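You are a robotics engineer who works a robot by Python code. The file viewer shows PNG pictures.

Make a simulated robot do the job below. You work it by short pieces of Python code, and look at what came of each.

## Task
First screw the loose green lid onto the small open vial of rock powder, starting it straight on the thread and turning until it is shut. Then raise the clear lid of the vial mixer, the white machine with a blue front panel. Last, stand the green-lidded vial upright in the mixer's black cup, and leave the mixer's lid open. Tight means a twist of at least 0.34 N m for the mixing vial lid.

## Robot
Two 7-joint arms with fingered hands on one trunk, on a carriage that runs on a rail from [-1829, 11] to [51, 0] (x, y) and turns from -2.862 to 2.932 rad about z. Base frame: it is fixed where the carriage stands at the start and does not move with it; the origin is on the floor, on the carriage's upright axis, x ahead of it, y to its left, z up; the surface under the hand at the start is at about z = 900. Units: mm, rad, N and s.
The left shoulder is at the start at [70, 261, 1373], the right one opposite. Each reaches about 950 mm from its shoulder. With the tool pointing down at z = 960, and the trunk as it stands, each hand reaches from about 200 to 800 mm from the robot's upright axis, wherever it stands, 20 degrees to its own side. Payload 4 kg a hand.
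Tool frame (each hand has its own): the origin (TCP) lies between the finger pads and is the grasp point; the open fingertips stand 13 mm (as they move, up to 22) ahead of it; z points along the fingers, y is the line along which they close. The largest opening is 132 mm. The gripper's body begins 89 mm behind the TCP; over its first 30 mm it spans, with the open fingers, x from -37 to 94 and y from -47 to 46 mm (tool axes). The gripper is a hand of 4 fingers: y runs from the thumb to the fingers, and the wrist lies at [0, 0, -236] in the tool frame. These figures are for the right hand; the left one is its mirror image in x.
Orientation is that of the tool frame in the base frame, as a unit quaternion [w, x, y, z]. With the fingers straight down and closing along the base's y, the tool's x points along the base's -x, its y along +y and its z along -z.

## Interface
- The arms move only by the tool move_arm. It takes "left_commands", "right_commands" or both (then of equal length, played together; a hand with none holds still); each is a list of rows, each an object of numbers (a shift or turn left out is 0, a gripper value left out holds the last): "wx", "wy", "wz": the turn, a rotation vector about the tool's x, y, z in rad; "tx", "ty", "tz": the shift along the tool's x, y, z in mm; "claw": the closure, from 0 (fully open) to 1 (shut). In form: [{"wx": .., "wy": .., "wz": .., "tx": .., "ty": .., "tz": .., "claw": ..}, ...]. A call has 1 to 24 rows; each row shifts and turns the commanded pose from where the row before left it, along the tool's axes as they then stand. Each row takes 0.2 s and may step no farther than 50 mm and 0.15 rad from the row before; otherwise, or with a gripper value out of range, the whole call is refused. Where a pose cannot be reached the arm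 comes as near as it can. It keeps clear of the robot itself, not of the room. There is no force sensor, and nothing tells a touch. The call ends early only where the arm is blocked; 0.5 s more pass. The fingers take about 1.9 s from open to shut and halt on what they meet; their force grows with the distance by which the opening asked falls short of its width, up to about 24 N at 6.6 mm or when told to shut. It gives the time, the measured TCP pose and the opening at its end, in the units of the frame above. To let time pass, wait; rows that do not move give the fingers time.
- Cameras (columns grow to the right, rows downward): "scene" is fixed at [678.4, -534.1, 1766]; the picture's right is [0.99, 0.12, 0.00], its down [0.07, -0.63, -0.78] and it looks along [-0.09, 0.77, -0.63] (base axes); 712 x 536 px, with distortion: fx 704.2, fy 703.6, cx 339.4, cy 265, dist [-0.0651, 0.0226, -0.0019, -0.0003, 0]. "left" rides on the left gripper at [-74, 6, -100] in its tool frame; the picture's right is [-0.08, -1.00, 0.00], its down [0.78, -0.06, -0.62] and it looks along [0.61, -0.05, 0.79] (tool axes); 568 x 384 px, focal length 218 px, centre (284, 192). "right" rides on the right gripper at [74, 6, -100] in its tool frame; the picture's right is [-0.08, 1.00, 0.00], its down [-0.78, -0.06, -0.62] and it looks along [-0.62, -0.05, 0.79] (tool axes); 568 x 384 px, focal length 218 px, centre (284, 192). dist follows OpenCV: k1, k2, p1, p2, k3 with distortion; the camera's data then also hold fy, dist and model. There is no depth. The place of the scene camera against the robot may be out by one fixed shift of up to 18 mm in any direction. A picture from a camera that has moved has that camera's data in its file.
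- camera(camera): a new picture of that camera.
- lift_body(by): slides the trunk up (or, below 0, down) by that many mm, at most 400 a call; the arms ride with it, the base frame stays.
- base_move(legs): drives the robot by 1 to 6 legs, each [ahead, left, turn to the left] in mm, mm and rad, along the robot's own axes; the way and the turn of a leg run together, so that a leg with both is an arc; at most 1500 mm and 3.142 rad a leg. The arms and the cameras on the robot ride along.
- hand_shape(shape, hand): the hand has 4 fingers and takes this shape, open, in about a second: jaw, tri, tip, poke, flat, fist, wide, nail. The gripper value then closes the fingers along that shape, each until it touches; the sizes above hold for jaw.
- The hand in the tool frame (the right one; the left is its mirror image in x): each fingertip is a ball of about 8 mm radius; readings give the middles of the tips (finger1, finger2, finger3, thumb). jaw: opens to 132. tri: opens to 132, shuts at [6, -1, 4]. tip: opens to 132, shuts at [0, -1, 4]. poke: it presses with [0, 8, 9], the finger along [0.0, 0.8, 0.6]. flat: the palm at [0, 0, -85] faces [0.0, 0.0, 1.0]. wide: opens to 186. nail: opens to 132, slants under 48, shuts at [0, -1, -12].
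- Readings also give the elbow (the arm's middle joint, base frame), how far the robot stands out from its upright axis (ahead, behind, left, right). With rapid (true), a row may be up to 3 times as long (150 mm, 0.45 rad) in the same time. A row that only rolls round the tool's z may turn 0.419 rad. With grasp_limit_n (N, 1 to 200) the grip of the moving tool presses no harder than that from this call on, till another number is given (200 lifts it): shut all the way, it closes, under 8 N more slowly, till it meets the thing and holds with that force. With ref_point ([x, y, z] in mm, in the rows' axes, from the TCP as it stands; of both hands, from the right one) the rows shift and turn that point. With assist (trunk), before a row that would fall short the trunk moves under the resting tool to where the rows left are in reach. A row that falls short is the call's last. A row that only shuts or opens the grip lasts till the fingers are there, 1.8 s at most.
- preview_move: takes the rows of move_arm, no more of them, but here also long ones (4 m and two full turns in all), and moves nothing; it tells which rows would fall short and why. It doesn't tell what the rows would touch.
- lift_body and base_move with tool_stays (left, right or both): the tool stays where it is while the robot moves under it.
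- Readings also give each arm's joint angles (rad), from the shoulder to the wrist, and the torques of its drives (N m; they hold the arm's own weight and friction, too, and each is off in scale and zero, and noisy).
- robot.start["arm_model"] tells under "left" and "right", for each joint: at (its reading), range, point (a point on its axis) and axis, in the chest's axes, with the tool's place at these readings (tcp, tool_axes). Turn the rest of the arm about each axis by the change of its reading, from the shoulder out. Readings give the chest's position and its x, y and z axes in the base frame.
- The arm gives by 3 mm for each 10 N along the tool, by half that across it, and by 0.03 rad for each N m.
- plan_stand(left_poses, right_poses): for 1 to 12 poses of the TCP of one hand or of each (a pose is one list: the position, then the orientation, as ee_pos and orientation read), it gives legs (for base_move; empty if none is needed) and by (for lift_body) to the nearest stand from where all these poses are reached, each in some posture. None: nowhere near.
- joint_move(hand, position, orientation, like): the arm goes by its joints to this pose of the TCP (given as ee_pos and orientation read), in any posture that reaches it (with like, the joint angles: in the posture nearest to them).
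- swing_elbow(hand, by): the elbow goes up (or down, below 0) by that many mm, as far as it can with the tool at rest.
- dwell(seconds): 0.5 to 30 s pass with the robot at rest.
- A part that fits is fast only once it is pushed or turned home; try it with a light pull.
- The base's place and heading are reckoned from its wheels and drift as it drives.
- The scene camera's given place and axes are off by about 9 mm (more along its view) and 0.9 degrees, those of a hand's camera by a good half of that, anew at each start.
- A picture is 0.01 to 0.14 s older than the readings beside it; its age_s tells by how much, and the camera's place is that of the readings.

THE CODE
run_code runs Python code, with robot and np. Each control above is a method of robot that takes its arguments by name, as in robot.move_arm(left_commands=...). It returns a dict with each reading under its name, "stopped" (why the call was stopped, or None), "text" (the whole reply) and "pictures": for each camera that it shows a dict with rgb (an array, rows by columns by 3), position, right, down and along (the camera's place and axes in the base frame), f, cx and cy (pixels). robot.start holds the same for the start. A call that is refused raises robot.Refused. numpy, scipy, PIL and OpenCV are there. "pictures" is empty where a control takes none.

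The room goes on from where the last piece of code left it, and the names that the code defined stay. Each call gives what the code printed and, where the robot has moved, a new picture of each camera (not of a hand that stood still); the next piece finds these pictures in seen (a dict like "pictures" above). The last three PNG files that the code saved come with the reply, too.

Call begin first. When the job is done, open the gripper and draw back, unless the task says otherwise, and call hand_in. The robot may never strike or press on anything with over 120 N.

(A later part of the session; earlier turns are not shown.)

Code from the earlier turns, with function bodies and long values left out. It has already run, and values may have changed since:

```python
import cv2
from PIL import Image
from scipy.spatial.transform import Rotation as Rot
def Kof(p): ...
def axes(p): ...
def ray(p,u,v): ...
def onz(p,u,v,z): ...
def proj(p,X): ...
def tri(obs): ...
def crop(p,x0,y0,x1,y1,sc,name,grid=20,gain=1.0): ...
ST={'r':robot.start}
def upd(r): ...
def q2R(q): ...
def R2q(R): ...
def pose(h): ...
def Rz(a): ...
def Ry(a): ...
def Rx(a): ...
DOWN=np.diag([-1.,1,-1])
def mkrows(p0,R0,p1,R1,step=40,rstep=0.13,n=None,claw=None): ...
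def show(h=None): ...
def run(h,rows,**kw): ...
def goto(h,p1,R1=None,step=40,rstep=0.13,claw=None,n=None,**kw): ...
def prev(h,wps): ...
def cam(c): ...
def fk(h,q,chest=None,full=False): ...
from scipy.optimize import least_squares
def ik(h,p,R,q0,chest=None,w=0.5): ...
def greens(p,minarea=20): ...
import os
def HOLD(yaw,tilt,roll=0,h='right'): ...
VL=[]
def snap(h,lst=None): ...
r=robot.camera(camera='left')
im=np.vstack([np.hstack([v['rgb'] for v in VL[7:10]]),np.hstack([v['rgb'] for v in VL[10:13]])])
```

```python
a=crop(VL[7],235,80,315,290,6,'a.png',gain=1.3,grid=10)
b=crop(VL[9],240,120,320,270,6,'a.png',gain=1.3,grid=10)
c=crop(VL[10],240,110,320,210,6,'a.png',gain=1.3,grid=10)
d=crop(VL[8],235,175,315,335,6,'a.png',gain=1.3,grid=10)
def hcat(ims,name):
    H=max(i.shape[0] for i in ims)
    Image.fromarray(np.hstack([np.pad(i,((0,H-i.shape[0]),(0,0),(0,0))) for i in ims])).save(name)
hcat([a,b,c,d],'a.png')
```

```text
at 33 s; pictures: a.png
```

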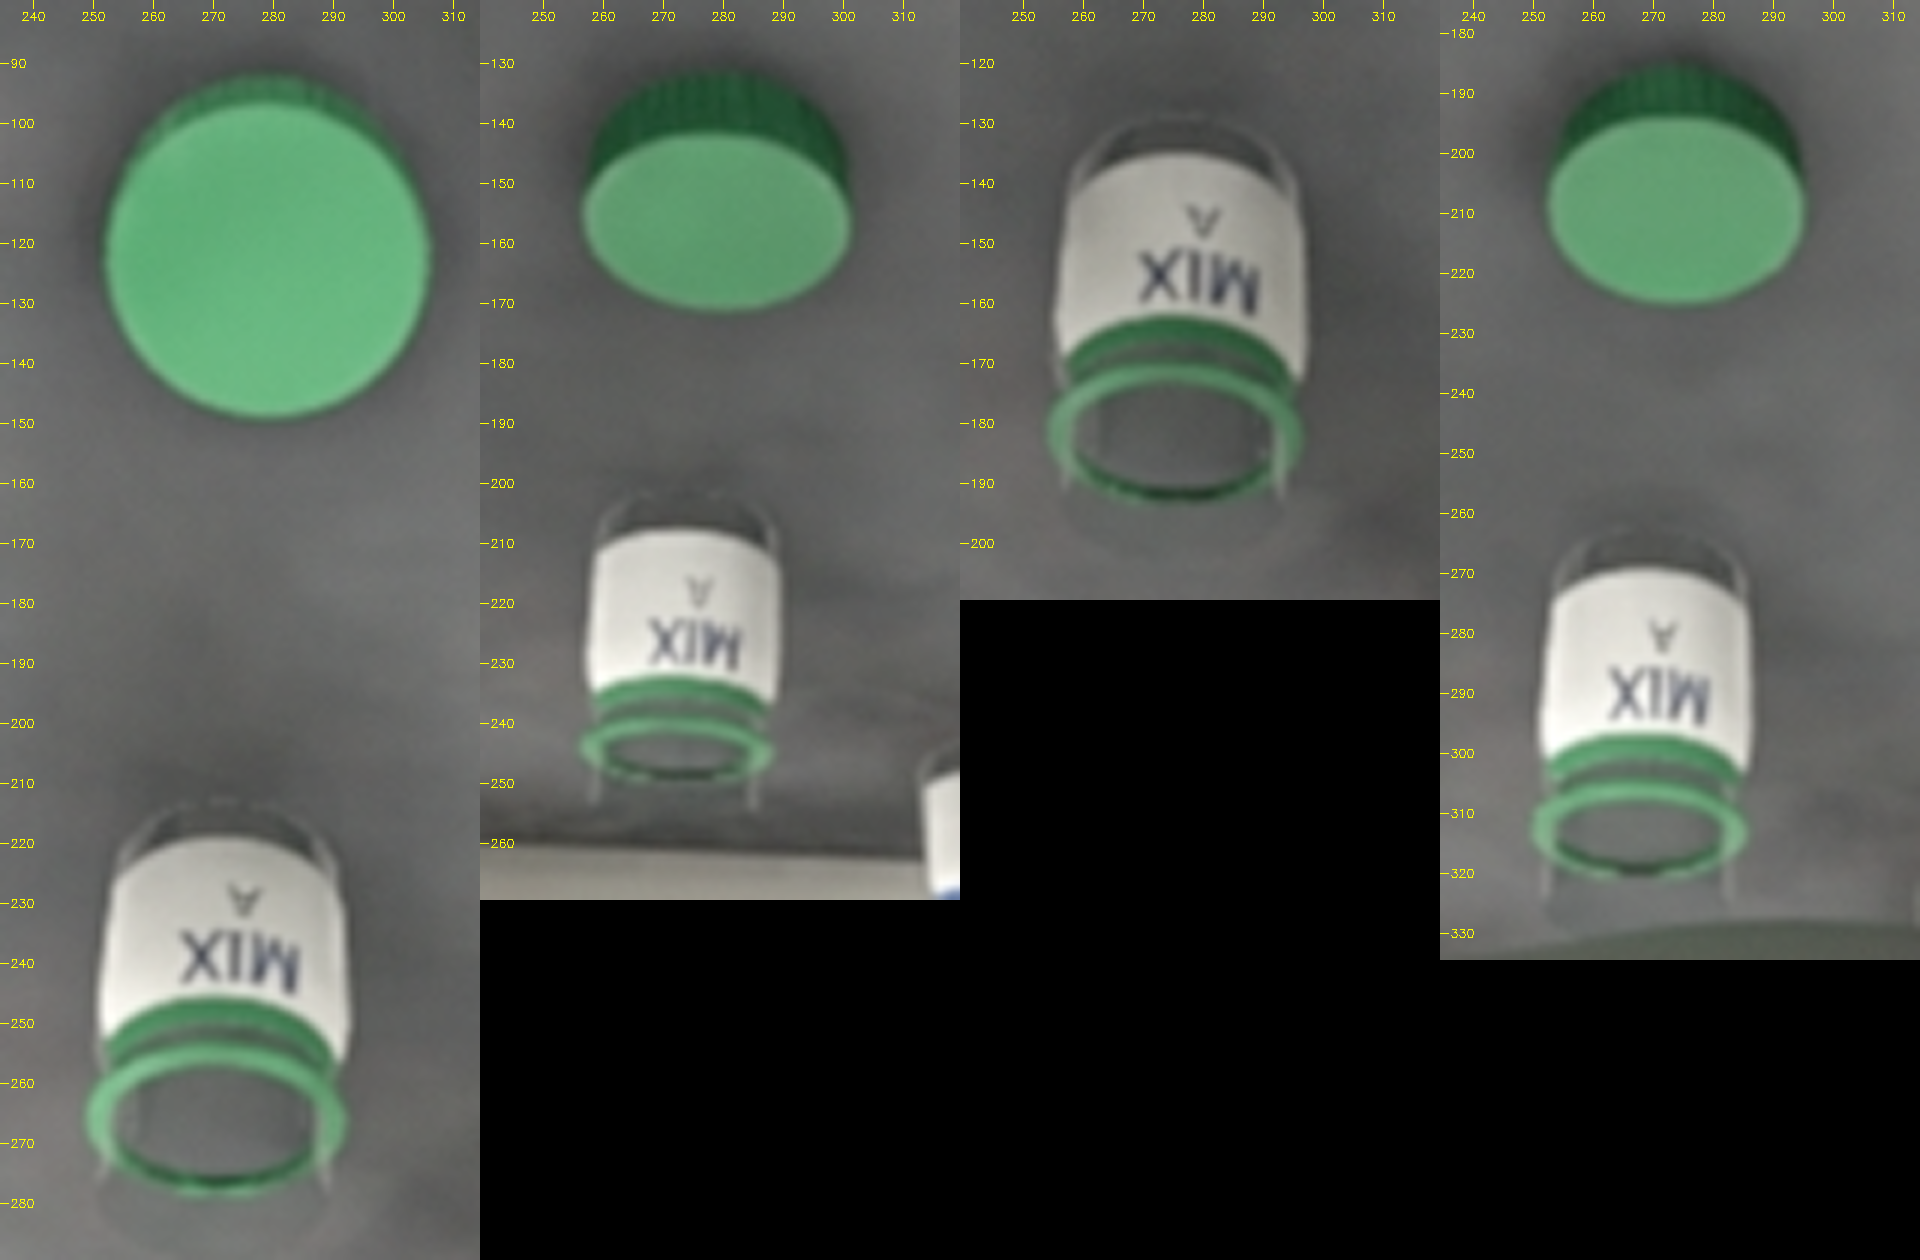

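```python
from scipy.ndimage import map_coordinates, gaussian_filter
# nominal mount from a picture
def mount0(p): return p['R'].T@(np.array(p['position'])-p['tcp']), p['R'].T@axes(p)
for v in VL[:3]: print(mount0(v))
MNT={'left':np.zeros(6),'right':np.zeros(6)}
def cal(p,m=None,d=None):
    h=p['h']; m=MNT[h] if m is None else m
    q=dict(p); R=p['R']
    dR=R@Rot.from_rotvec(m[3:6]).as_matrix()@R.T
    pos=np.array(p['position'])+R@m[:3]; A=dR@axes(p)
    if d is not None:
        D=Rot.from_rotvec(d[3:]).as_matrix(); pos=p['tcp']+D@(pos-p['tcp'])+d[:3]; A=D@A
    q['position']=pos;q['right'],q['down'],q['along']=A.T
    return q
def pj(p,X):
    c=(np.atleast_2d(X)-p['position'])@axes(p); return np.c_[p['cx']+p['f']*c[:,0]/c[:,2],p['cy']+p['f']*c[:,1]/c[:,2]]
def circ(c,r,a,Rm=np.eye(3)): return np.array(c)+r*np.c_[np.cos(a),np.sin(a),0*a]@Rm.T
def edgepts(p,c,r,chan,rad=4,angs=None,minmag=3,Rm=np.eye(3)):
    a=np.linspace(0,2*np.pi,48,endpoint=False) if angs is None else angs
    P=proj(p,circ(c,r,a,Rm)); T=proj(p,circ(c,r,a+.01,Rm))-P; N=np.c_[T[:,1],-T[:,0]]; N/=np.linalg.norm(N,axis=1)[:,None]
    N*=np.sign(np.sum(N*(P-proj(p,c)),1))[:,None]
    s=np.arange(-rad,rad+.01,.1); out=[]
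    for i in range(len(a)):
        xy=P[i]+s[:,None]*N[i]
        if xy.min()<1 or xy[:,0].max()>chan.shape[1]-2 or xy[:,1].max()>chan.shape[0]-2: continue
        v=map_coordinates(chan,[xy[:,1],xy[:,0]],order=3,prefilter=False); g=-np.gradient(v,s); k=g.argmax()
        if g[k]>minmag and 0<k<len(s)-1: out.append(xy[k])
    return np.array(out).reshape(-1,2)
def planeres(p,pts,c,r):
    x=np.c_[(pts[:,0]-p['cx'])/p['f'],(pts[:,1]-p['cy'])/p['f'],np.ones(len(pts))]@axes(p).T
    o=p['position']; t=(c[2]-o[2])/x[:,2]; X=o+x*t[:,None]; d=X[:,:2]-c[:2]; n=np.linalg.norm(d,axis=1)
    # scale into pixels
    u=np.c_[d/n[:,None],0*n]; J=pj(p,X+u)-pj(p,X); Tt=pj(p,X+np.c_[-u[:,1],u[:,0],0*n])-pj(p,X); Tt/=np.linalg.norm(Tt,axis=1)[:,None]
    return (n-r)*np.abs(J[:,0]*Tt[:,1]-J[:,1]*Tt[:,0])
# first a centre-based fit
def blobs(p):
    g=greens(p,200); out={}
    for name,X in (('lid',[640,260,907]),('ring',[760,258,946])):
        u=pj(p,np.array(X,float))[0]; b=min(g,key=lambda b:np.linalg.norm(np.array(b[0])-u))
        if np.linalg.norm(np.array(b[0])-u)<25 and b[1][1]>0: out[name]=b
    return out
obs=[]
for i,v in enumerate(VL):
    for k,b in blobs(v).items(): obs.append((i,k,np.array([b[1][0]+b[1][2]/2-.5,b[1][1]+b[1][3]/2-.5])))
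def f(x):
    r=[pj(cal(VL[i],x[:6]),x[6:9] if k=='lid' else x[9:12])[0]-u for i,k,u in obs]
    return np.r_[np.ravel(r),x[:3]/4,x[3:6]/.008]
s=least_squares(f,np.r_[np.zeros(6),640,260,905,760,258,945],x_scale=np.r_[1,1,1,.003,.003,.003,np.ones(6)]); print(s.x,np.std(s.fun))
X0=s.x
```

```text
(array([ -73.8  ,    6.7  , -100.214]), array([[-0.078,  0.784,  0.616],
       [-0.997, -0.063, -0.047],
       [ 0.002, -0.618,  0.786]]))
(array([ -73.131,    6.368, -100.885]), array([[-0.076,  0.784,  0.616],
       [-0.997, -0.06 , -0.047],
       [ 0.   , -0.617,  0.787]]))
(array([ -72.486,    4.637, -100.802]), array([[-0.077,  0.785,  0.615],
       [-0.997, -0.061, -0.047],
       [ 0.   , -0.617,  0.787]]))
[  2.667  -0.156  -3.407   0.003   0.006   0.004 632.38  256.938 905.684 757.903 256.555 947.622] 0.7240937081981695
at 33 s; pictures: none, as the robot has not moved
```

```python
MN={}
MN['left']=(np.mean([mount0(v)[0] for v in VL],0), Rot.from_matrix([mount0(v)[1] for v in VL]).mean().as_matrix())
print(MN['left'], np.std([mount0(v)[0] for v in VL],0))
def avgpose(p):
    if p.get('avg'): return p
    t,A=MN[p['h']]
    R2=axes(p)@A.T; Rm=Rot.from_matrix([p['R'],R2]).mean().as_matrix()
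    cp=(np.array(p['position'])+p['tcp']+Rm@t)/2
    p['R']=Rm; p['tcp']=cp-Rm@t; p['position']=cp; p['right'],p['down'],p['along']=(Rm@A).T; p['avg']=True
    return p
for v in VL: avgpose(v)
def G(p): return p['rgb'][...,1].astype(float)
def GN(p):
    im=p['rgb'].astype(float); return im[...,1]-(im[...,0]+im[...,2])/2
m=X0[:6].copy(); lid=np.r_[X0[6:8],908,21]; ring=np.r_[X0[9:12],21]; D=np.zeros((len(VL),6))
for it in range(3):
    E=[]
    for i,v in enumerate(VL):
        c=cal(v,m,D[i]); e1=edgepts(c,lid[:3],lid[3],G(v),rad=3.5 if it==0 else 2)
        az=np.arctan2(*(ring[:2]-c['position'][:2])[::-1])
        e2=edgepts(c,ring[:3],ring[3],GN(v),rad=3 if it==0 else 2,angs=az+np.linspace(-1.7,1.7,24))
        E.append((e1,e2))
    def f(x):
        D=x[14:].reshape(-1,6); r=[]
        for i,v in enumerate(VL):
            c=cal(v,x[:6],D[i])
            if len(E[i][0]): r.append(planeres(c,E[i][0],x[6:9],x[9])/.6)
            if len(E[i][1]): r.append(planeres(c,E[i][1],x[10:13],x[13])/.8)
        return np.r_[np.concatenate(r),x[:3]/3,x[3:6]/.006,D[:,:3].ravel()/.45,D[:,3:].ravel()/.0015]
    s=least_squares(f,np.r_[m,lid,ring,D.ravel()],x_scale='jac',loss='soft_l1')
    m=s.x[:6];lid=s.x[6:10];ring=s.x[10:14];D=s.x[14:].reshape(-1,6)
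    print(m[:3],m[3:]*1000,lid,ring,np.std(s.fun))
print(np.sqrt(np.diag(np.linalg.inv(s.jac.T@s.jac)))[:14]); print(D[:,:3].std(0))
MNT['left']=m.copy()
def over(p,circles,box,sc=6,gain=1.3,grid=10):
    x0,y0,x1,y1=box; im=crop(p,x0,y0,x1,y1,sc,'/tmp/t.png',gain=gain,grid=grid)
    for c,r,col in circles:
        P=(proj(p,circ(c,r,np.linspace(0,2*np.pi,60)))-[x0,y0]+.5)*sc
        for q in P:
            if np.all(np.abs(q)<5000): cv2.circle(im,(int(q[0]),int(q[1])),1,col,-1)
    return im
vx,vy=ring[:2]
cs=[(lid[:3],lid[3],(255,0,0)),([lid[0],lid[1],897],lid[3],(255,255,0)),(ring[:3],ring[3],(255,0,0)),([vx,vy,897],21,(255,255,0)),([vx,vy,960],18,(0,255,255))]
hcat([over(cal(VL[7],m,D[7]),cs,(235,80,315,295)),over(cal(VL[9],m,D[9]),cs,(240,120,320,270)),over(cal(VL[10],m,D[10]),cs,(240,110,320,210)),over(cal(VL[8],m,D[8]),cs,(235,175,315,335))],'a.png')
```

```text
(array([ -73.099,    5.012, -100.621]), array([[-0.078,  0.785,  0.615],
       [-0.997, -0.061, -0.048],
       [-0.   , -0.617,  0.787]])) [1.001 0.938 0.657]
[ 2.515  1.755 -3.738] [10.397  4.796  3.153] [633.126 256.434 911.015  20.379] [756.652 255.948 953.54   20.678] 0.4078762257023199
[ 2.832  1.865 -4.123] [10.94   4.06   3.182] [633.198 256.422 911.608  20.341] [756.51  255.932 954.667  20.515] 0.28465982871500634
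[ 2.795  1.875 -4.051] [10.989  4.263  3.206] [633.192 256.422 911.584  20.341] [756.504 255.927 954.647  20.503] 0.2844505133878782
[0.477 0.617 1.402 0.002 0.002 0.004 0.242 0.28  1.225 0.065 0.301 0.321 1.263 0.104]
[0.431 0.388 0.301]
at 33 s; pictures: t.png, a.png
```

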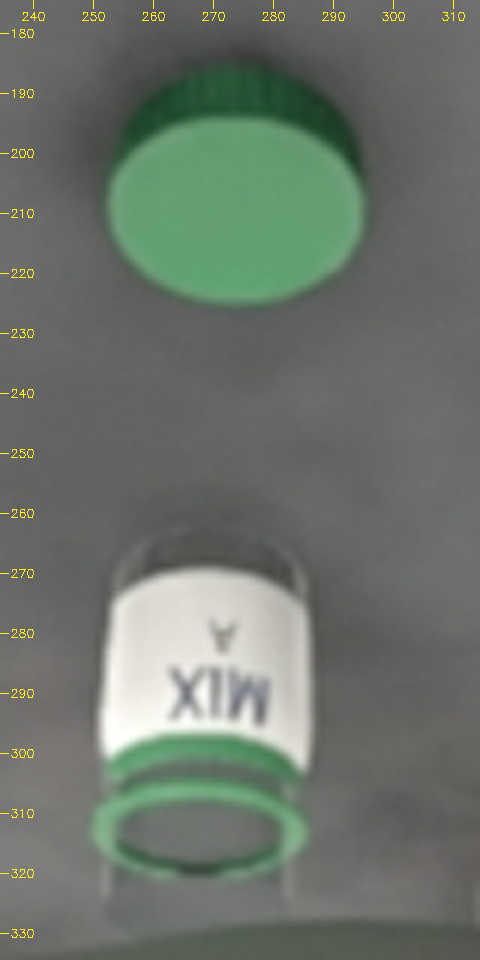

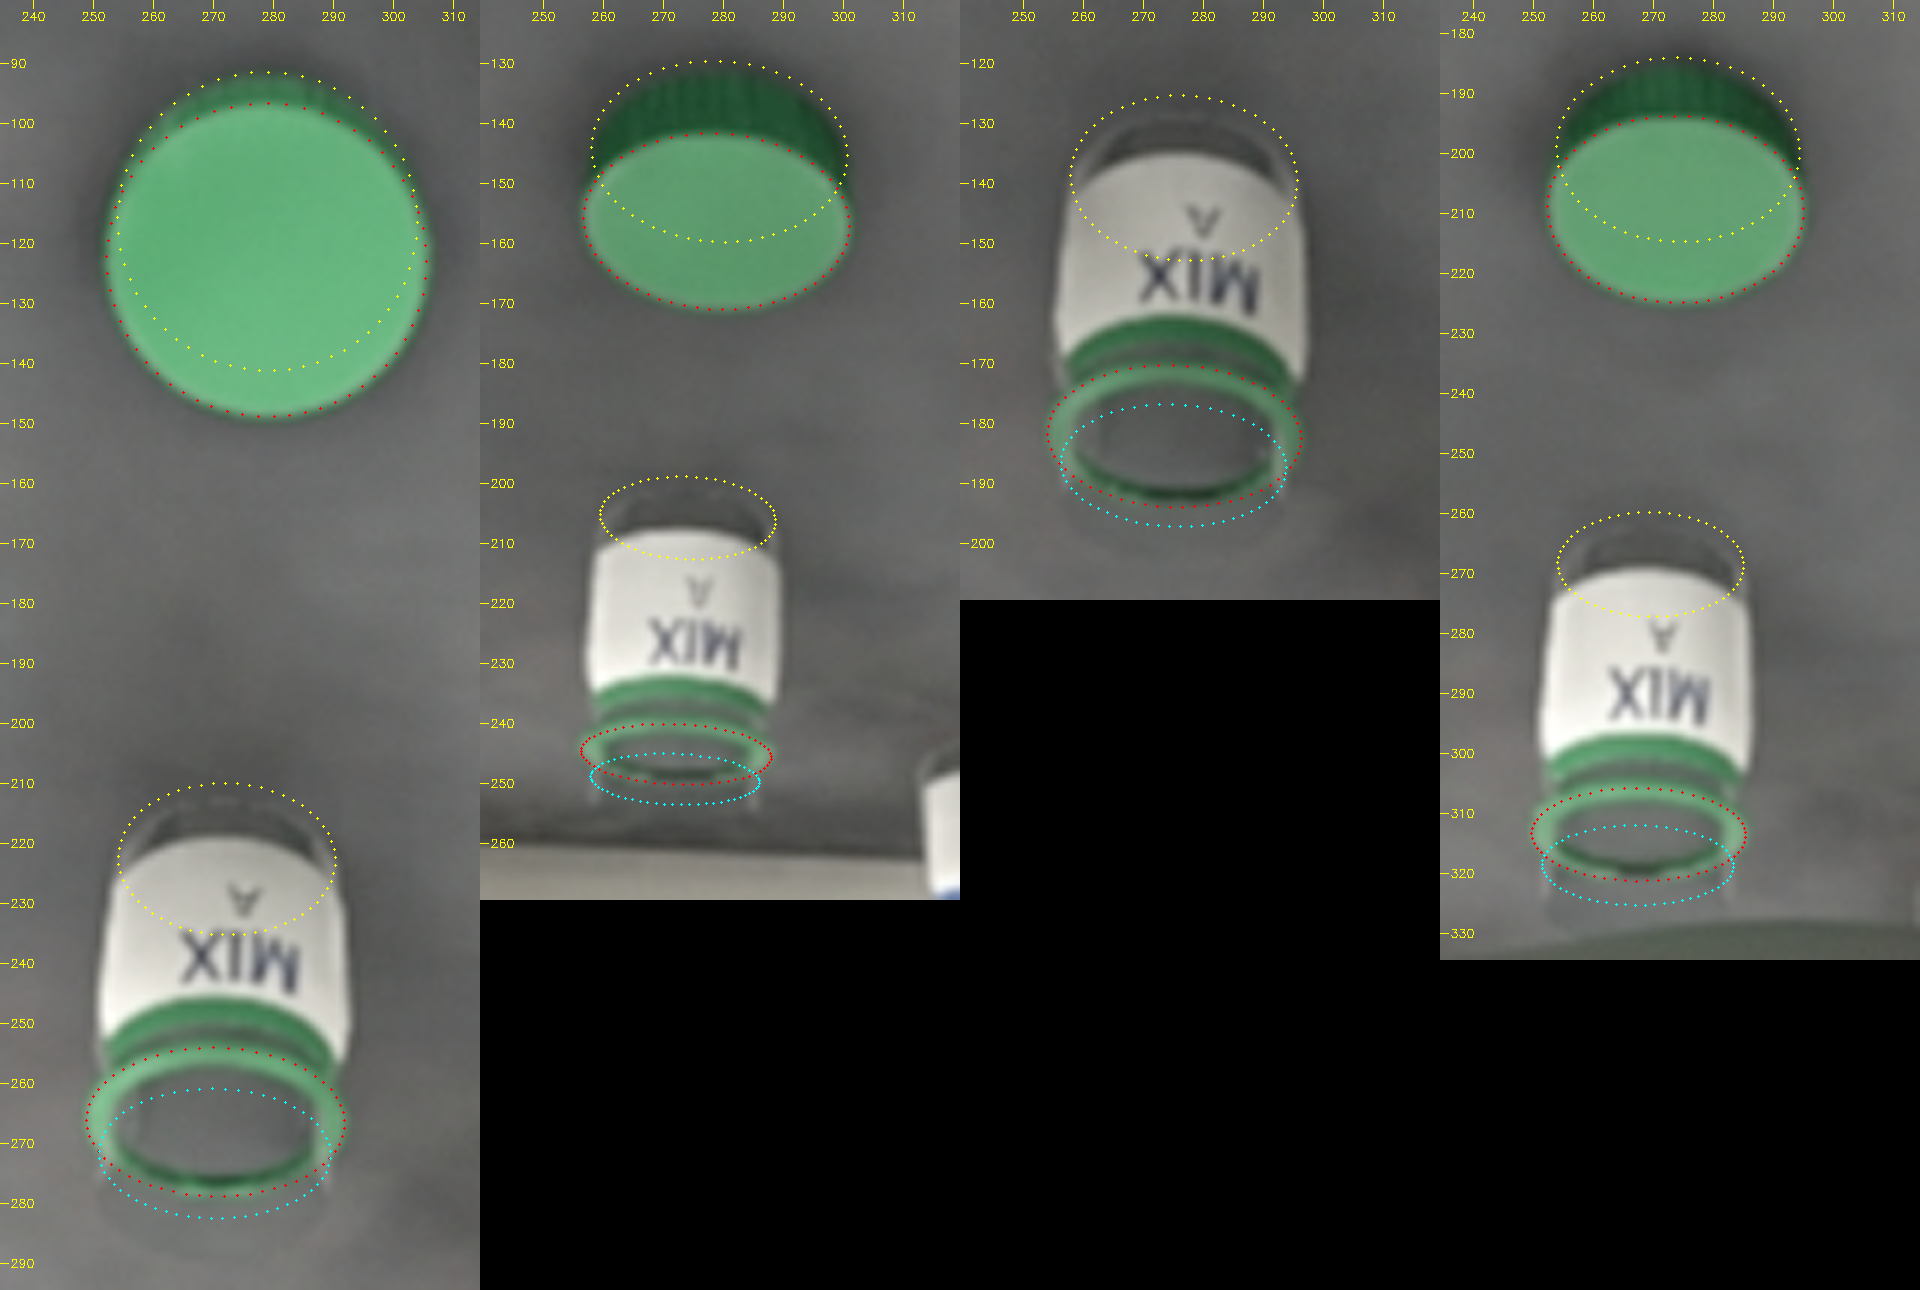

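```python
os.remove('/tmp/t.png')
_crop=crop
def over(p,circles,box,sc=6,gain=1.3,grid=10):
    x0,y0,x1,y1=box; im=crop(p,x0,y0,x1,y1,sc,'/tmp/t.bmp',gain=gain,grid=grid)
    for c,r,col in circles:
        P=(proj(p,circ(c,r,np.linspace(0,2*np.pi,60)))-[x0,y0]+.5)*sc
        for q in P:
            if np.all(np.abs(q)<5000): cv2.circle(im,(int(q[0]),int(q[1])),1,col,-1)
    return im
goto('left',[720,260,1080],Rz(180)@DOWN)
def claw(h,c,**kw):
    r=upd(robot.move_arm(**{h+'_commands':[{'claw':c}]},**kw)); print(h,'claw',c,'open',r[h+'_opening'],r[h+'_fingertips'],r['stopped']); return r
for c in (0.3,0.5,0.6,0.7,0.8): claw('left',c)
claw('left',0.45)
for sh in ('tri','tip'):
    r=upd(robot.hand_shape(shape=sh,hand='right')); print(sh,r['right_fingertips'])
    for c in (0.4,0.55,0.7): claw('right',c)
```

```text
goto left err [ 0.5 -0.9 -0.3] rot err deg [-0.229  0.344 -0.229]
left claw 0.3 open 90.7 [[-23.6, 52.6, 6.7], [-0.4, 52.3, 6.6], [22.5, 53.1, 5.4], [0.1, -53.9, 4.5]] None
left claw 0.5 open 64.5 [[-23.3, 41.0, 4.6], [0.2, 39.9, 5.4], [23.1, 40.2, 6.3], [0.4, -42.4, 4.2]] None
left claw 0.6 open 51.8 [[-22.5, 33.6, 5.3], [0.6, 34.7, 5.1], [22.8, 33.8, 5.2], [-0.1, -35.3, 3.3]] None
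left claw 0.7 open 40.2 [[-22.1, 28.0, 5.0], [0.1, 27.4, 5.1], [22.6, 28.0, 5.2], [0.3, -27.8, 3.3]] None
left claw 0.8 open 25.4 [[-22.9, 21.9, 5.1], [-0.4, 20.7, 5.5], [22.3, 20.7, 4.7], [0.2, -21.3, 2.8]] None
left claw 0.45 open 72.4 [[-23.0, 44.0, 6.0], [-0.7, 44.5, 5.8], [23.0, 43.4, 5.9], [0.3, -44.4, 3.6]] None
tri [[23.7, 74.3, 5.6], [0.1, 73.3, 5.4], [-23.0, 100.9, -10.7], [0.1, -75.9, 3.9]]
right claw 0.4 open 78.1 [[22.9, 46.5, 6.3], [0.4, 45.8, 6.0], [-23.6, 103.8, -12.5], [0.1, -49.3, 4.9]] None
right claw 0.55 open 57.5 [[22.9, 37.6, 4.8], [-0.5, 36.9, 4.9], [-22.8, 101.6, -10.7], [-0.7, -38.2, 3.8]] None
right claw 0.7 open 40.2 [[23.0, 27.4, 5.0], [-0.3, 27.0, 5.1], [-22.8, 103.0, -12.0], [-0.1, -27.5, 3.0]] None
tip [[22.9, 94.6, -6.7], [0.4, 72.8, 5.3], [-22.8, 103.0, -12.0], [0.9, -72.6, 5.0]]
right claw 0.4 open 78.5 [[23.6, 102.0, -10.8], [0.6, 47.6, 5.7], [-23.4, 102.1, -13.0], [0.7, -49.4, 2.4]] None
right claw 0.55 open 59.3 [[23.0, 100.3, -10.2], [-0.2, 37.3, 5.0], [-23.1, 101.0, -11.0], [0.7, -39.9, 2.6]] None
right claw 0.7 open 39.4 [[23.0, 100.3, -10.2], [-0.4, 26.6, 5.3], [-22.9, 99.8, -9.5], [-0.1, -28.3, 3.0]] None
at 53 s; pictures: scene, right, left
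```

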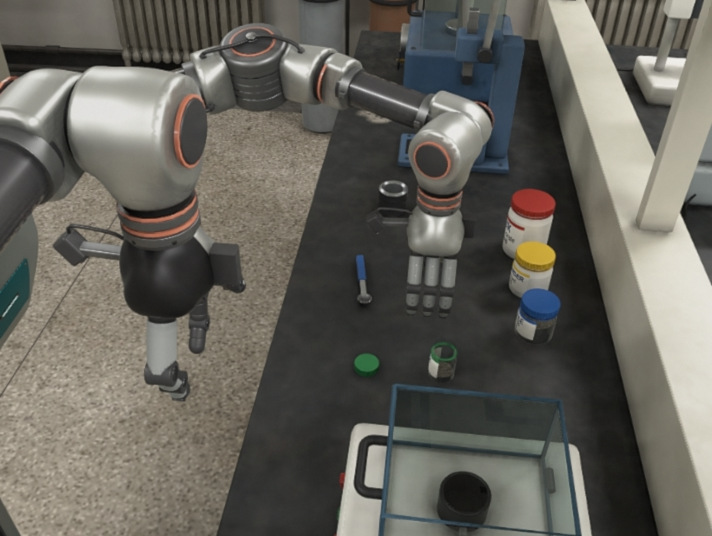

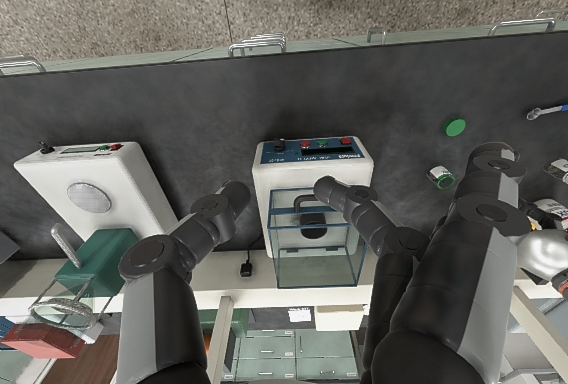

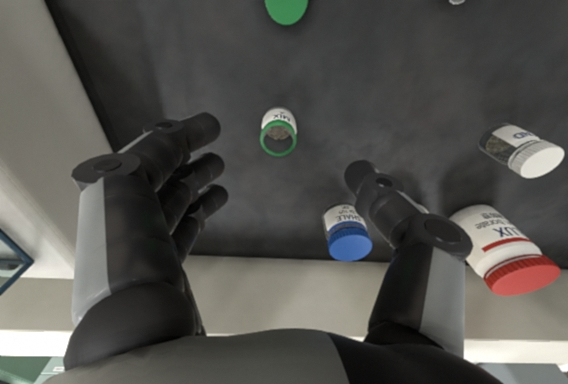

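```python
p=avgpose(snap('left')); c=cal(p)
def toolplane(c,u,v,axis,val):
    o,r=ray(c,u,v); o=c['R'].T@(o-c['tcp']); r=c['R'].T@r; return o+r*(val-o[axis])/r[axis]
for nm,(u,v) in dict(pip=(100,167),dip=(162,124),tip=(205,128),tpip=(445,231),tdip=(384,180),ttip=(358,174)).items():
    print(nm,toolplane(c,u,v,0,(-34 if nm in('pip','dip') else -23) if not nm.startswith('t') or nm=='tip' else (-11 if nm!='ttip' else 0)))
# right hand's camera and side box from the scene picture
sc=cam('scene'); pr,Rr=pose('right')
im=crop(sc,30,150,290,420,4,'a.png',gain=1.5)
for X in ([0,0,0],[74,6,-100],[94,0,-100],[-40,0,-100],[-60,0,-100],[-60,0,-140],[0,0,-236],[0,-28,3],[0,27,5]):
    u=(proj(sc,pr+Rr@np.array(X,float))[0]-[30,150]+.5)*4; cv2.circle(im,(int(u[0]),int(u[1])),4,(255,0,0),-1)
Image.fromarray(im).save('a.png')
```

```text
pip [-34.     55.414 -51.63 ]
dip [-34.     52.038 -18.952]
tip [-23.     43.351   5.573]
tpip [-11.    -60.494 -48.574]
tdip [-11.    -48.817 -15.593]
ttip [  0.    -44.758   5.892]
at 53 s; pictures: a.png
```

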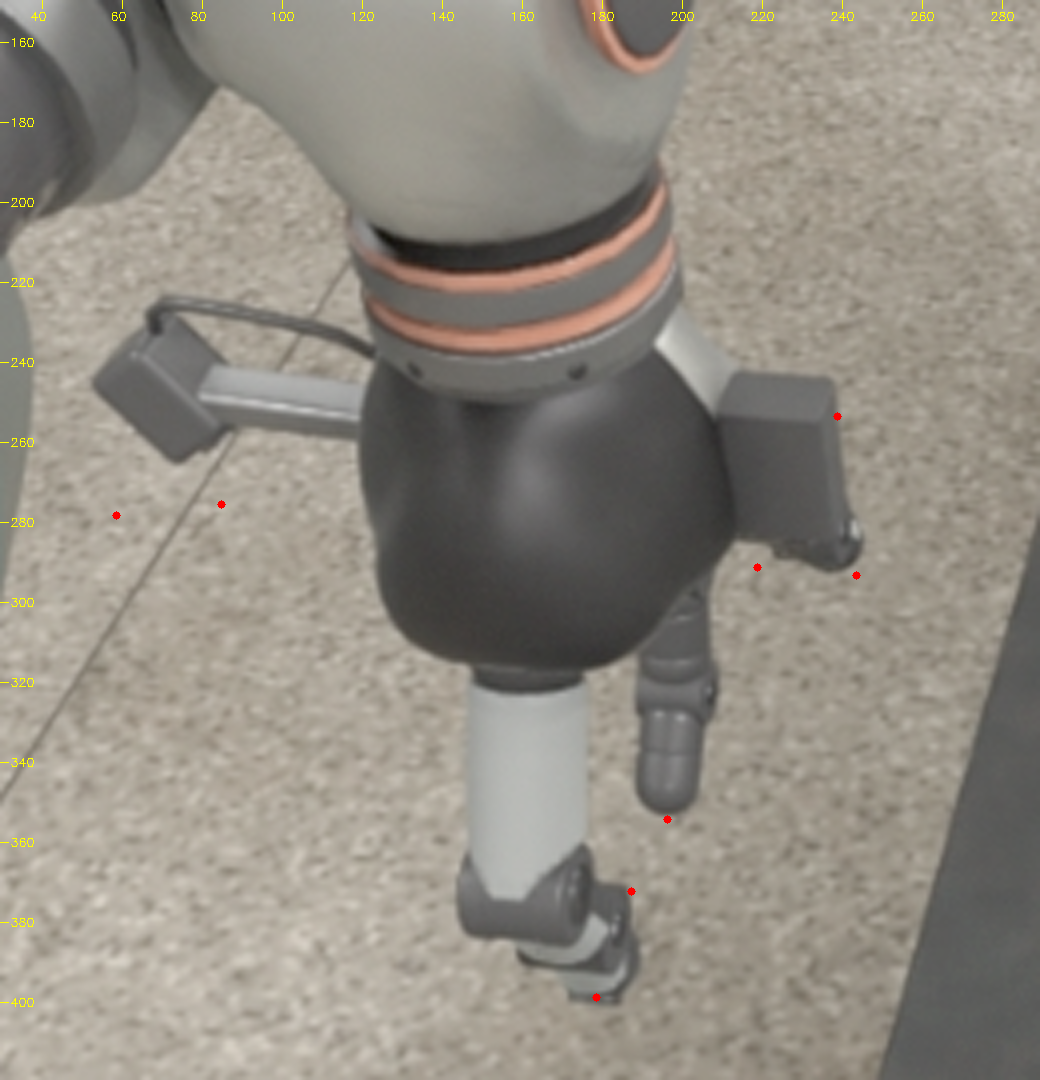

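```python
VIAL=np.array([756.5,255.9]); LID=np.array([633.2,256.4]); TZ=900.
D180=Rz(180)@DOWN
def look(h,lst=None):
    p=snap(h)
    if h in MN: avgpose(p)
    if lst is not None: lst.append(p)
    return cal(p)
goto('left',[*VIAL,1000],D180)
goto('left',[*VIAL,944],D180,step=15)
c=look('left'); print(c['tcp'])
vx,vy=VIAL
im=over(c,[([vx,vy,954.6],20.5,(255,0,0)),([vx,vy,900],21,(255,255,0)),([vx,vy,966],17.5,(0,255,255)),([c['tcp'][0],c['tcp'][1],954.6],20.5,(255,255,255))],(170,90,400,260),sc=5)
Image.fromarray(im).save('a.png'); show('left')
```

```text
goto left err [ 0.7 -1.9  0.1] rot err deg [-0.115  0.115  0.229]
goto left err [-0.4  1.6 -0.6] rot err deg [-0.    -0.229 -0.229]
[756.952 257.871 943.881]
left pos [756.1 257.5 943.4] z [ 0.004 -0.    -1.   ] y [-0.004 -1.    -0.   ] open 72.4 
   q [1.555, 0.45, -1.908, 0.815, -1.34, 1.309, 1.906] tau [24.3, 0.59, 7.95, -0.47, 0.88, 0.12, 0.02] elb [461.8, 397.2, 1257.7]
t 55.6 stopped None chest [45.3, 1.3, 1274.0] base [44.1, 1.9, 0.001]
at 56 s; pictures: scene, left, a.png
```

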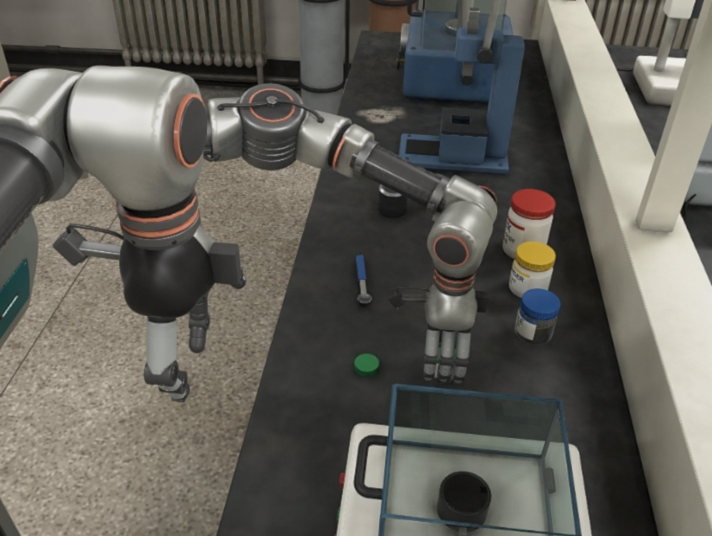

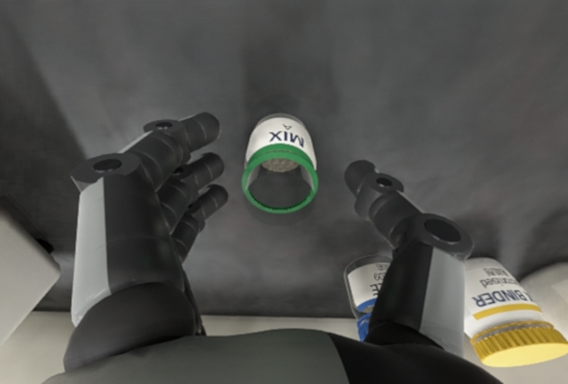

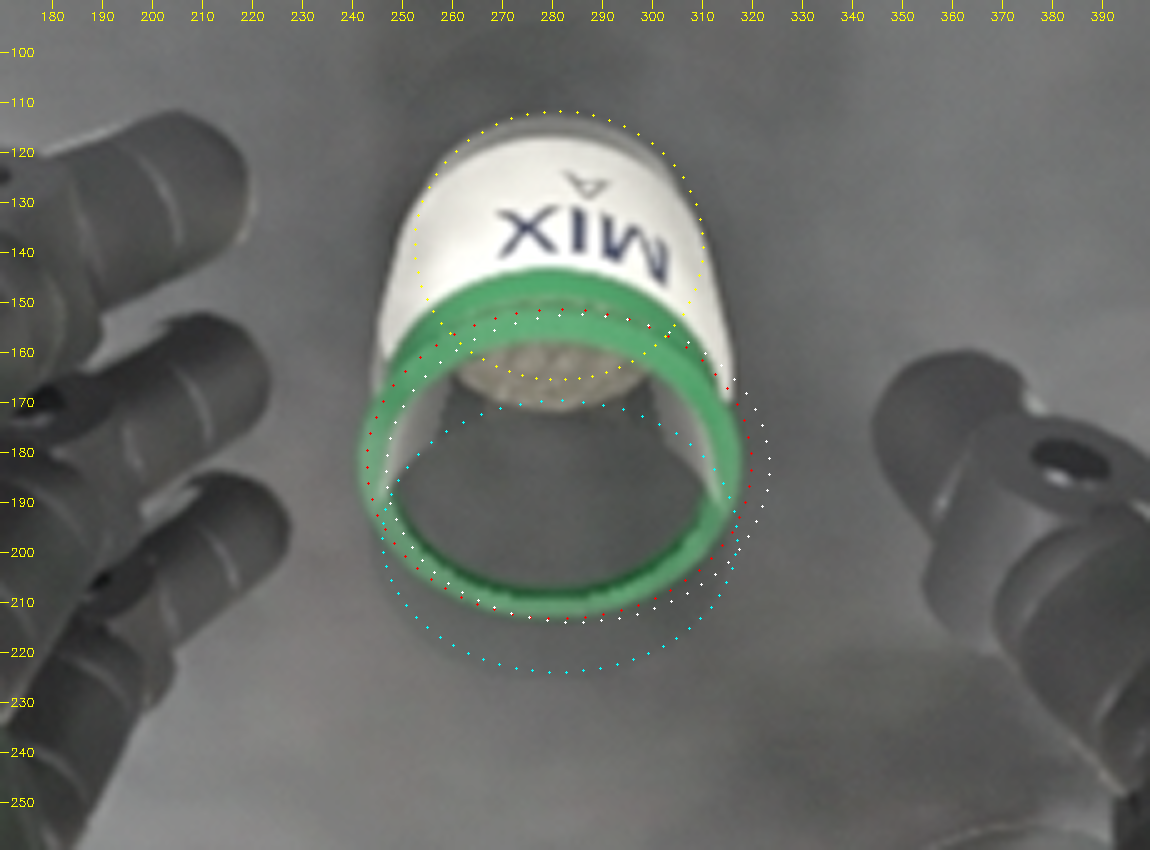

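```python
def fitcirc(c,c0,r,chan,half=False,free='xy',rad=4,its=3,minmag=3):
    x=np.r_[c0,r].astype(float); idx=[dict(x=0,y=1,z=2,r=3)[k] for k in free]
    for it in range(its):
        az=np.arctan2(*(x[:2]-c['position'][:2])[::-1])
        e=edgepts(c,x[:3],x[3],chan,rad=rad if it==0 else 2.5,angs=az+np.linspace(-1.8,1.8,40) if half else None,minmag=minmag)
        def f(y):
            z=x.copy(); z[idx]=y; return planeres(c,e,z[:3],z[3])
        s=least_squares(f,x[idx],loss='soft_l1',f_scale=.5); x[idx]=s.x
    return x,len(e),float(np.median(np.abs(s.fun)))
def shift(h,d,rv=None,n=1,**kw):
    p,R=pose(h); 
    R1=R if rv is None else Rot.from_rotvec(np.radians(rv)).as_matrix()@R
    return run(h,mkrows(p,R,p+np.array(d,float),R1,n=n),**kw)
x,n,e=fitcirc(c,[vx,vy,954.6],20.5,GN(c),half=True); print(x,n,e,'offset',x[:2]-c['tcp'][:2])
shift('left',[*(x[:2]-c['tcp'][:2]+[0,-0.3]),-1])
c=look('left'); x,n,e=fitcirc(c,[vx,vy,954.6],20.5,GN(c),half=True); print(x,n,e,'offset',x[:2]-c['tcp'][:2])
claw('left',0.6); claw('left',1.0,grasp_limit_n=7); upd(robot.dwell(seconds=1)); claw('left',1.0,grasp_limit_n=12)
c=look('left'); x,n,e=fitcirc(c,[vx,vy,954.6],20.5,GN(c),half=True); print(x,n,e,'offset',x[:2]-c['tcp'][:2],c['tcp']); show('left')
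```

```text
[756.159 254.839 954.6    20.5  ] 40 0.10488617192113281 offset [-0.793 -3.032]
[756.518 255.428 954.6    20.5  ] 40 0.09950061754104444 offset [-0.217  0.321]
left claw 0.6 open 48.5 [[-22.6, 32.5, 5.0], [1.0, 31.6, 5.7], [23.5, 32.2, 4.8], [0.1, -33.2, 2.1]] None
left claw 1.0 open 35.0 [[-22.6, 18.9, 4.4], [0.1, 28.3, 5.2], [22.7, 18.4, 4.7], [-0.2, -31.0, 2.9]] None
left claw 1.0 open 28.8 [[-23.3, 11.3, 4.6], [0.2, 25.0, 5.4], [22.8, 12.1, 5.1], [0.4, -28.9, 3.7]] None
[756.344 256.507 954.6    20.5  ] 40 0.10448268243273584 offset [-0.442  1.56 ] [756.786 254.947 942.857]
left pos [755.7 254.8 943.1] z [ 0.004 -0.    -1.   ] y [-0.004 -1.    -0.   ] open 28.8 
   q [1.555, 0.447, -1.908, 0.819, -1.342, 1.307, 1.913] tau [24.89, 0.67, 7.69, -0.01, 0.78, 0.03, 0.07] elb [464.1, 396.8, 1258.2]
t 60.4 stopped None chest [45.6, 1.2, 1274.0] base [44.1, 1.9, 0.001]
at 60 s; pictures: scene, left
```

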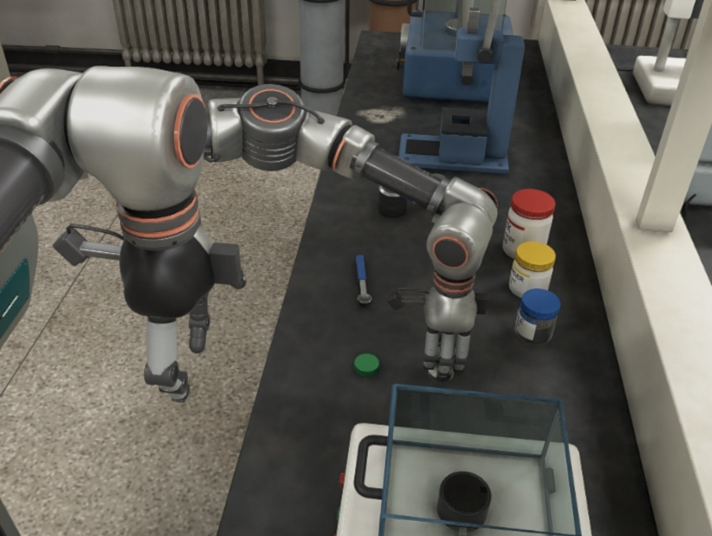

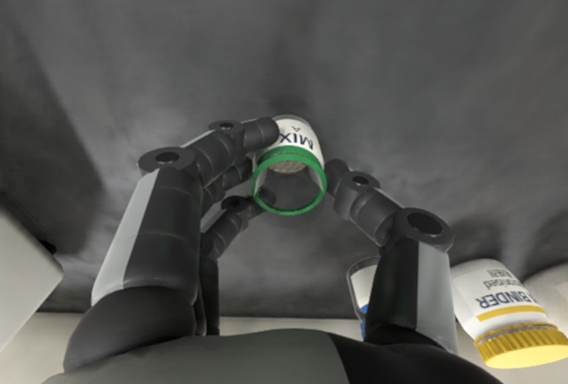

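```python
ZV=c['tcp'][2]
shift('left',[0,0,45],n=5)
c=look('left'); x,n,e=fitcirc(c,[*(c['tcp'][:2]+[-.4,1.6]),954.6+c['tcp'][2]-ZV],20.5,GN(c),half=True,free='xyz'); print(x-np.r_[c['tcp'],0],n,e)
c0=cal(VL[0]); g=c0['rgb'].astype(float).mean(2)
for u in (200,240,270,380):
    col=g[200:270,u]; k=np.argmax(np.diff(col)); print(u,200+k+.5,onz(c0,u,200+k+.5,900))
show('left'); print(ST['r']['left_fingertips'])
```

```text
[ 0.212  1.815 10.928 20.5  ] 40 0.14368775590662514
200 232.5 [469.733 388.257 900.   ]
240 234.5 [468.708 319.885 900.   ]
270 235.5 [469.258 267.585 900.   ]
380 240.5 [467.689  68.32  900.   ]
left pos [754.1 254.9 988.2] z [ 0.004 -0.    -1.   ] y [-0.004 -1.    -0.   ] open 28.8 
   q [1.623, 0.468, -1.895, 0.86, -1.337, 1.37, 1.93] tau [24.37, 0.1, 8.14, -0.35, 0.92, 0.13, 0.0] elb [463.5, 399.4, 1280.1]
t 61.8 stopped None chest [45.3, 1.2, 1274.0] base [44.1, 1.9, 0.001]
[[-23.3, 11.3, 4.6], [0.2, 25.0, 5.4], [23.5, 11.6, 4.6], [0.4, -28.9, 3.7]]
at 62 s; pictures: scene, left
```

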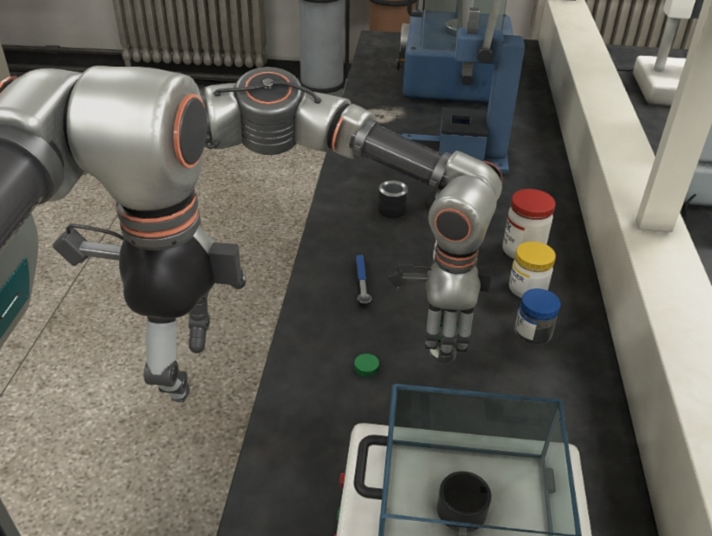

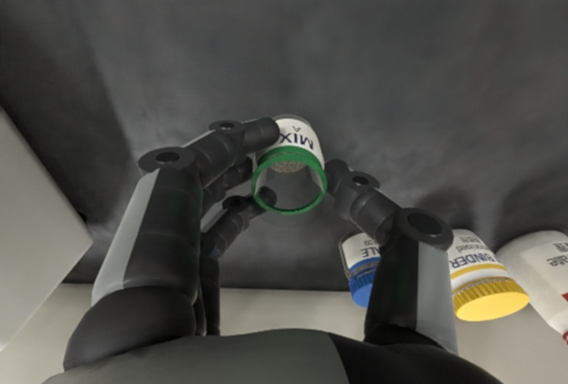

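```python
for yaw in (0,10,20):
    q,e=ik('right',np.array([528,180,927.]),HOLD(yaw,6,-8),np.array([0.43,-0.13,-1.19,1.7,2.4,1.13,-0.56]))
    print(' hold',yaw,q,round(e,1),fk('right',q,None,True)[2][[3,5]])
print(HOLD(10,6,-8))
goto('left',[533,178,988],D180,step=20)
goto('left',[533,178,950],D180,step=10)
c=look('left'); print(c['tcp'])
shift('left',[0,0,ZV-0.7-c['tcp'][2]],n=4); c=look('left'); print(c['tcp']); show('left')
```

```text
hold 0 [ 0.32  -0.194 -1.313  1.64   2.001  1.443 -0.485] 0.0 [[ 235.904 -158.367  934.964]
 [ 292.986  179.994  951.615]]
 hold 10 [ 0.334 -0.082 -1.305  1.761  2.111  1.288 -0.532] 0.0 [[ 243.908 -199.186  928.206]
 [ 296.557  139.187  951.615]]
 hold 20 [ 0.373  0.025 -1.297  1.848  2.247  1.133 -0.565] 0.0 [[ 259.067 -239.055  929.477]
 [ 307.159   99.619  951.615]]
[[ 0.078  0.186  0.979]
 [ 0.155 -0.973  0.173]
 [ 0.985  0.138 -0.105]]
goto left err [ 0.7 -0.8  0. ] rot err deg [-0.    -0.229 -0.229]
goto left err [ 1.5 -0.3 -0.7] rot err deg [0.    0.    0.458]
[534.105 178.232 949.672]
[533.933 177.588 943.442]
left pos [533.7 177.2 943.9] z [ 0.  0. -1.] y [ 0.008 -1.     0.   ] open 27.9 
   q [1.696, 0.665, -2.004, 1.798, -1.552, 1.204, 2.684] tau [17.69, -0.38, 8.54, 1.2, 0.52, -0.04, 0.08] elb [424.3, 469.1, 1296.5]
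t 66.6 stopped None chest [45.1, 0.3, 1271.1] base [44.1, 1.9, 0.001]
at 67 s; pictures: scene, left
```

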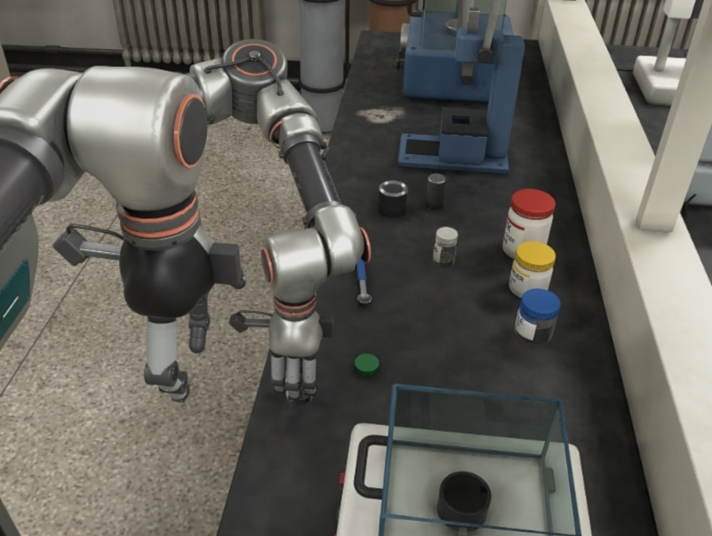

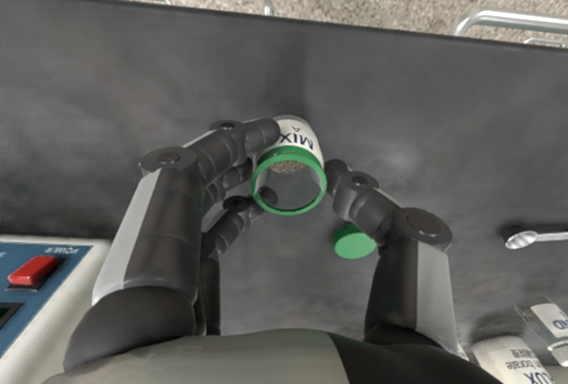

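```python
shift('left',[0,0,-1.0]); show('left')
run('left',[{'claw':v} for v in (0.9,0.82,0.76,0.72,0.68,0.64,0.6,0.55,0.5,0.45)])
print(ST['r']['left_fingertips'])
VV=[]
c=look('left',VV); x,n,e=fitcirc(c,[533.5,179,954.6],20.5,GN(c),half=True); print(x,n,e,c['tcp'])
shift('left',[0,0,50],n=4)
c=look('left',VV); x,n,e=fitcirc(c,x[:3],20.5,GN(c),half=True); print(x,n,e,c['tcp'])
```

```text
left pos [533.7 177.1 943.8] z [ 0.  0. -1.] y [ 0.008 -1.     0.   ] open 27.9 
   q [1.696, 0.665, -2.004, 1.798, -1.553, 1.204, 2.684] tau [17.74, -0.49, 8.47, 1.77, 0.56, -0.01, 0.09] elb [424.3, 469.1, 1296.5]
t 66.9 stopped None chest [45.0, 0.2, 1271.1] base [44.1, 1.9, 0.001]
[[-22.9, 44.3, 5.4], [-0.5, 43.6, 5.2], [23.5, 43.9, 5.4], [0.1, -45.6, 4.1]]
[532.666 179.018 954.6    20.5  ] 40 0.11204693221572434 [533.872 177.61  941.183]
[532.052 179.154 954.6    20.5  ] 40 0.1005134549355468 [532.55  177.565 990.851]
at 72 s; pictures: scene, left
```

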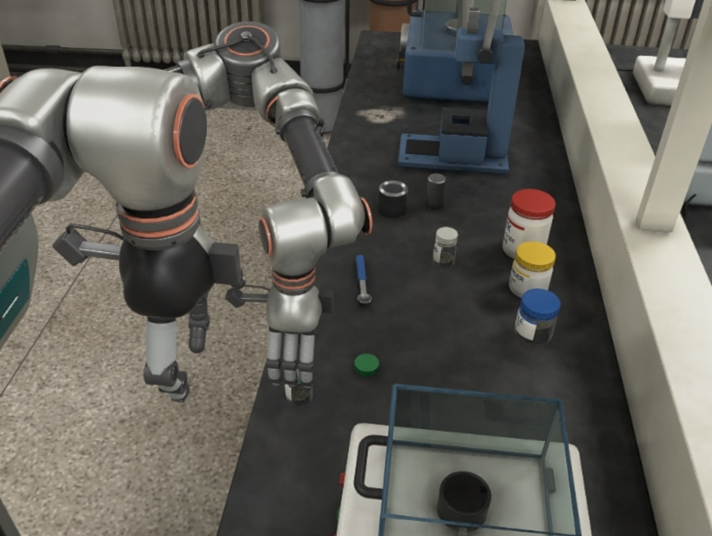

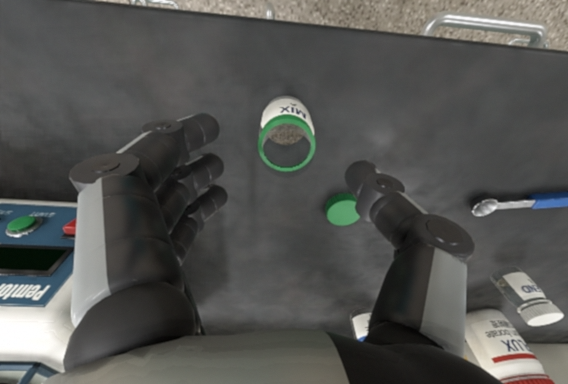

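```python
VIAL=np.array([532.3,179.1])
goto('left',[533,178,1040],D180)
goto('left',[660,270,1060],Rz(90)@DOWN)
RH=HOLD(10,6,-8)
qn=np.array(ST['r']['right_joint angles'])
qt,e=ik('right',np.array([430,100,1080.]),RH,np.array([0.33,-0.08,-1.3,1.76,2.11,1.29,-0.53])); print(qt,e)
for t in np.linspace(0,1,9):
    p,R,pts,_=fk('right',qn+(qt-qn)*t,None,True); print(round(t,2),p,'wrist',pts[5],'elb',pts[3])
```

```text
goto left err [ 1.6  1.3 -0.7] rot err deg [-0.115 -0.229 -0.115]
goto left err [-0.1 -0.6  2.5] rot err deg [-0.081  0.243  0.162]
[ 0.256 -0.012 -1.35   2.402  2.102  1.584 -1.007] 0.0011265323519088293
0.0 [ 496.685 -130.174 1299.594] wrist [ 496.688 -130.272 1535.894] elb [ 374.55  -443.938 1470.948]
0.12 [ 474.247   -9.217 1215.614] wrist [ 521.452  -90.135 1432.551] elb [ 426.646 -418.712 1407.782]
0.25 [ 425.293   97.656 1176.32 ] wrist [ 516.961  -54.269 1332.376] elb [ 460.929 -392.593 1330.545]
0.38 [ 379.028  177.921 1181.999] wrist [ 486.967  -22.994 1243.804] elb [ 473.659 -365.731 1244.788]
0.5 [ 360.323  223.007 1214.001] wrist [ 437.601    3.45  1173.247] elb [ 462.914 -338.283 1157.005]
0.62 [ 377.606  230.513 1240.948] wrist [ 376.454   24.914 1124.477] elb [ 428.797 -310.406 1074.027]
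0.75 [ 416.861  204.973 1232.428] wrist [ 311.541   41.333 1098.385] elb [ 373.456 -282.261 1002.387]
0.88 [ 446.112  156.857 1174.615] wrist [ 250.268   52.729 1093.128] elb [ 300.898 -254.009  947.708]
1.0 [ 430.     100.001 1079.999] wrist [ 198.554   59.21  1104.623] elb [ 216.62  -225.812  914.175]
at 76 s; pictures: scene, left
```

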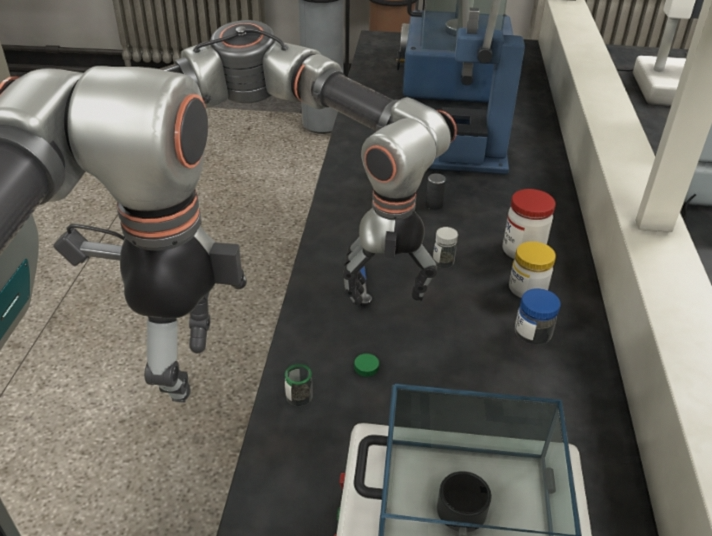

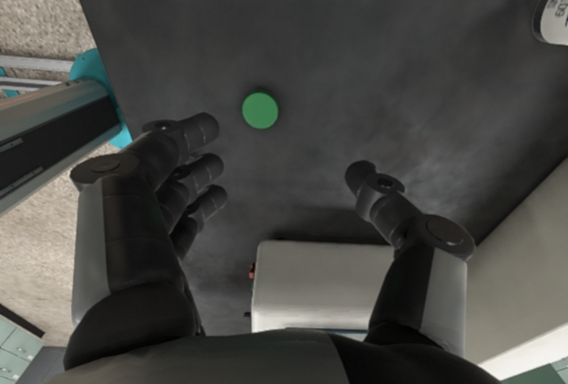

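```python
claw('right',0.25)
pt=np.array([470,70,1090.])
qt,e=ik('right',pt,RH,np.array([0.33,-0.08,-1.3,1.76,2.11,1.29,-0.53])); print(qt,e)
r=upd(robot.joint_move(hand='right',position=pt.tolist(),orientation=R2q(RH),like=qt.tolist())); show()
```

```text
right claw 0.25 open 97.4 [[22.1, 101.9, -11.7], [0.6, 56.9, 5.1], [-23.8, 102.3, -12.6], [-0.4, -58.3, 3.8]] None
[ 0.345  0.064 -1.232  2.445  2.263  1.582 -1.002] 0.001269863832520946
Traceback (most recent call last):
  File "code22", line 5, in <module>
    r=upd(robot.joint_move(hand='right',position=pt.tolist(),orientation=R2q(RH),like=qt.tolist())); show()
          ~~~~~~~~~~~~~~~~^^^^^^^^^^^^^^^^^^^^^^^^^^^^^^^^^^^^^^^^^^^^^^^^^^^^^^^^^^^^^^^^^^^^^^^^
Refused: it found no way there; nothing moved
at 77 s; pictures: scene, right
```

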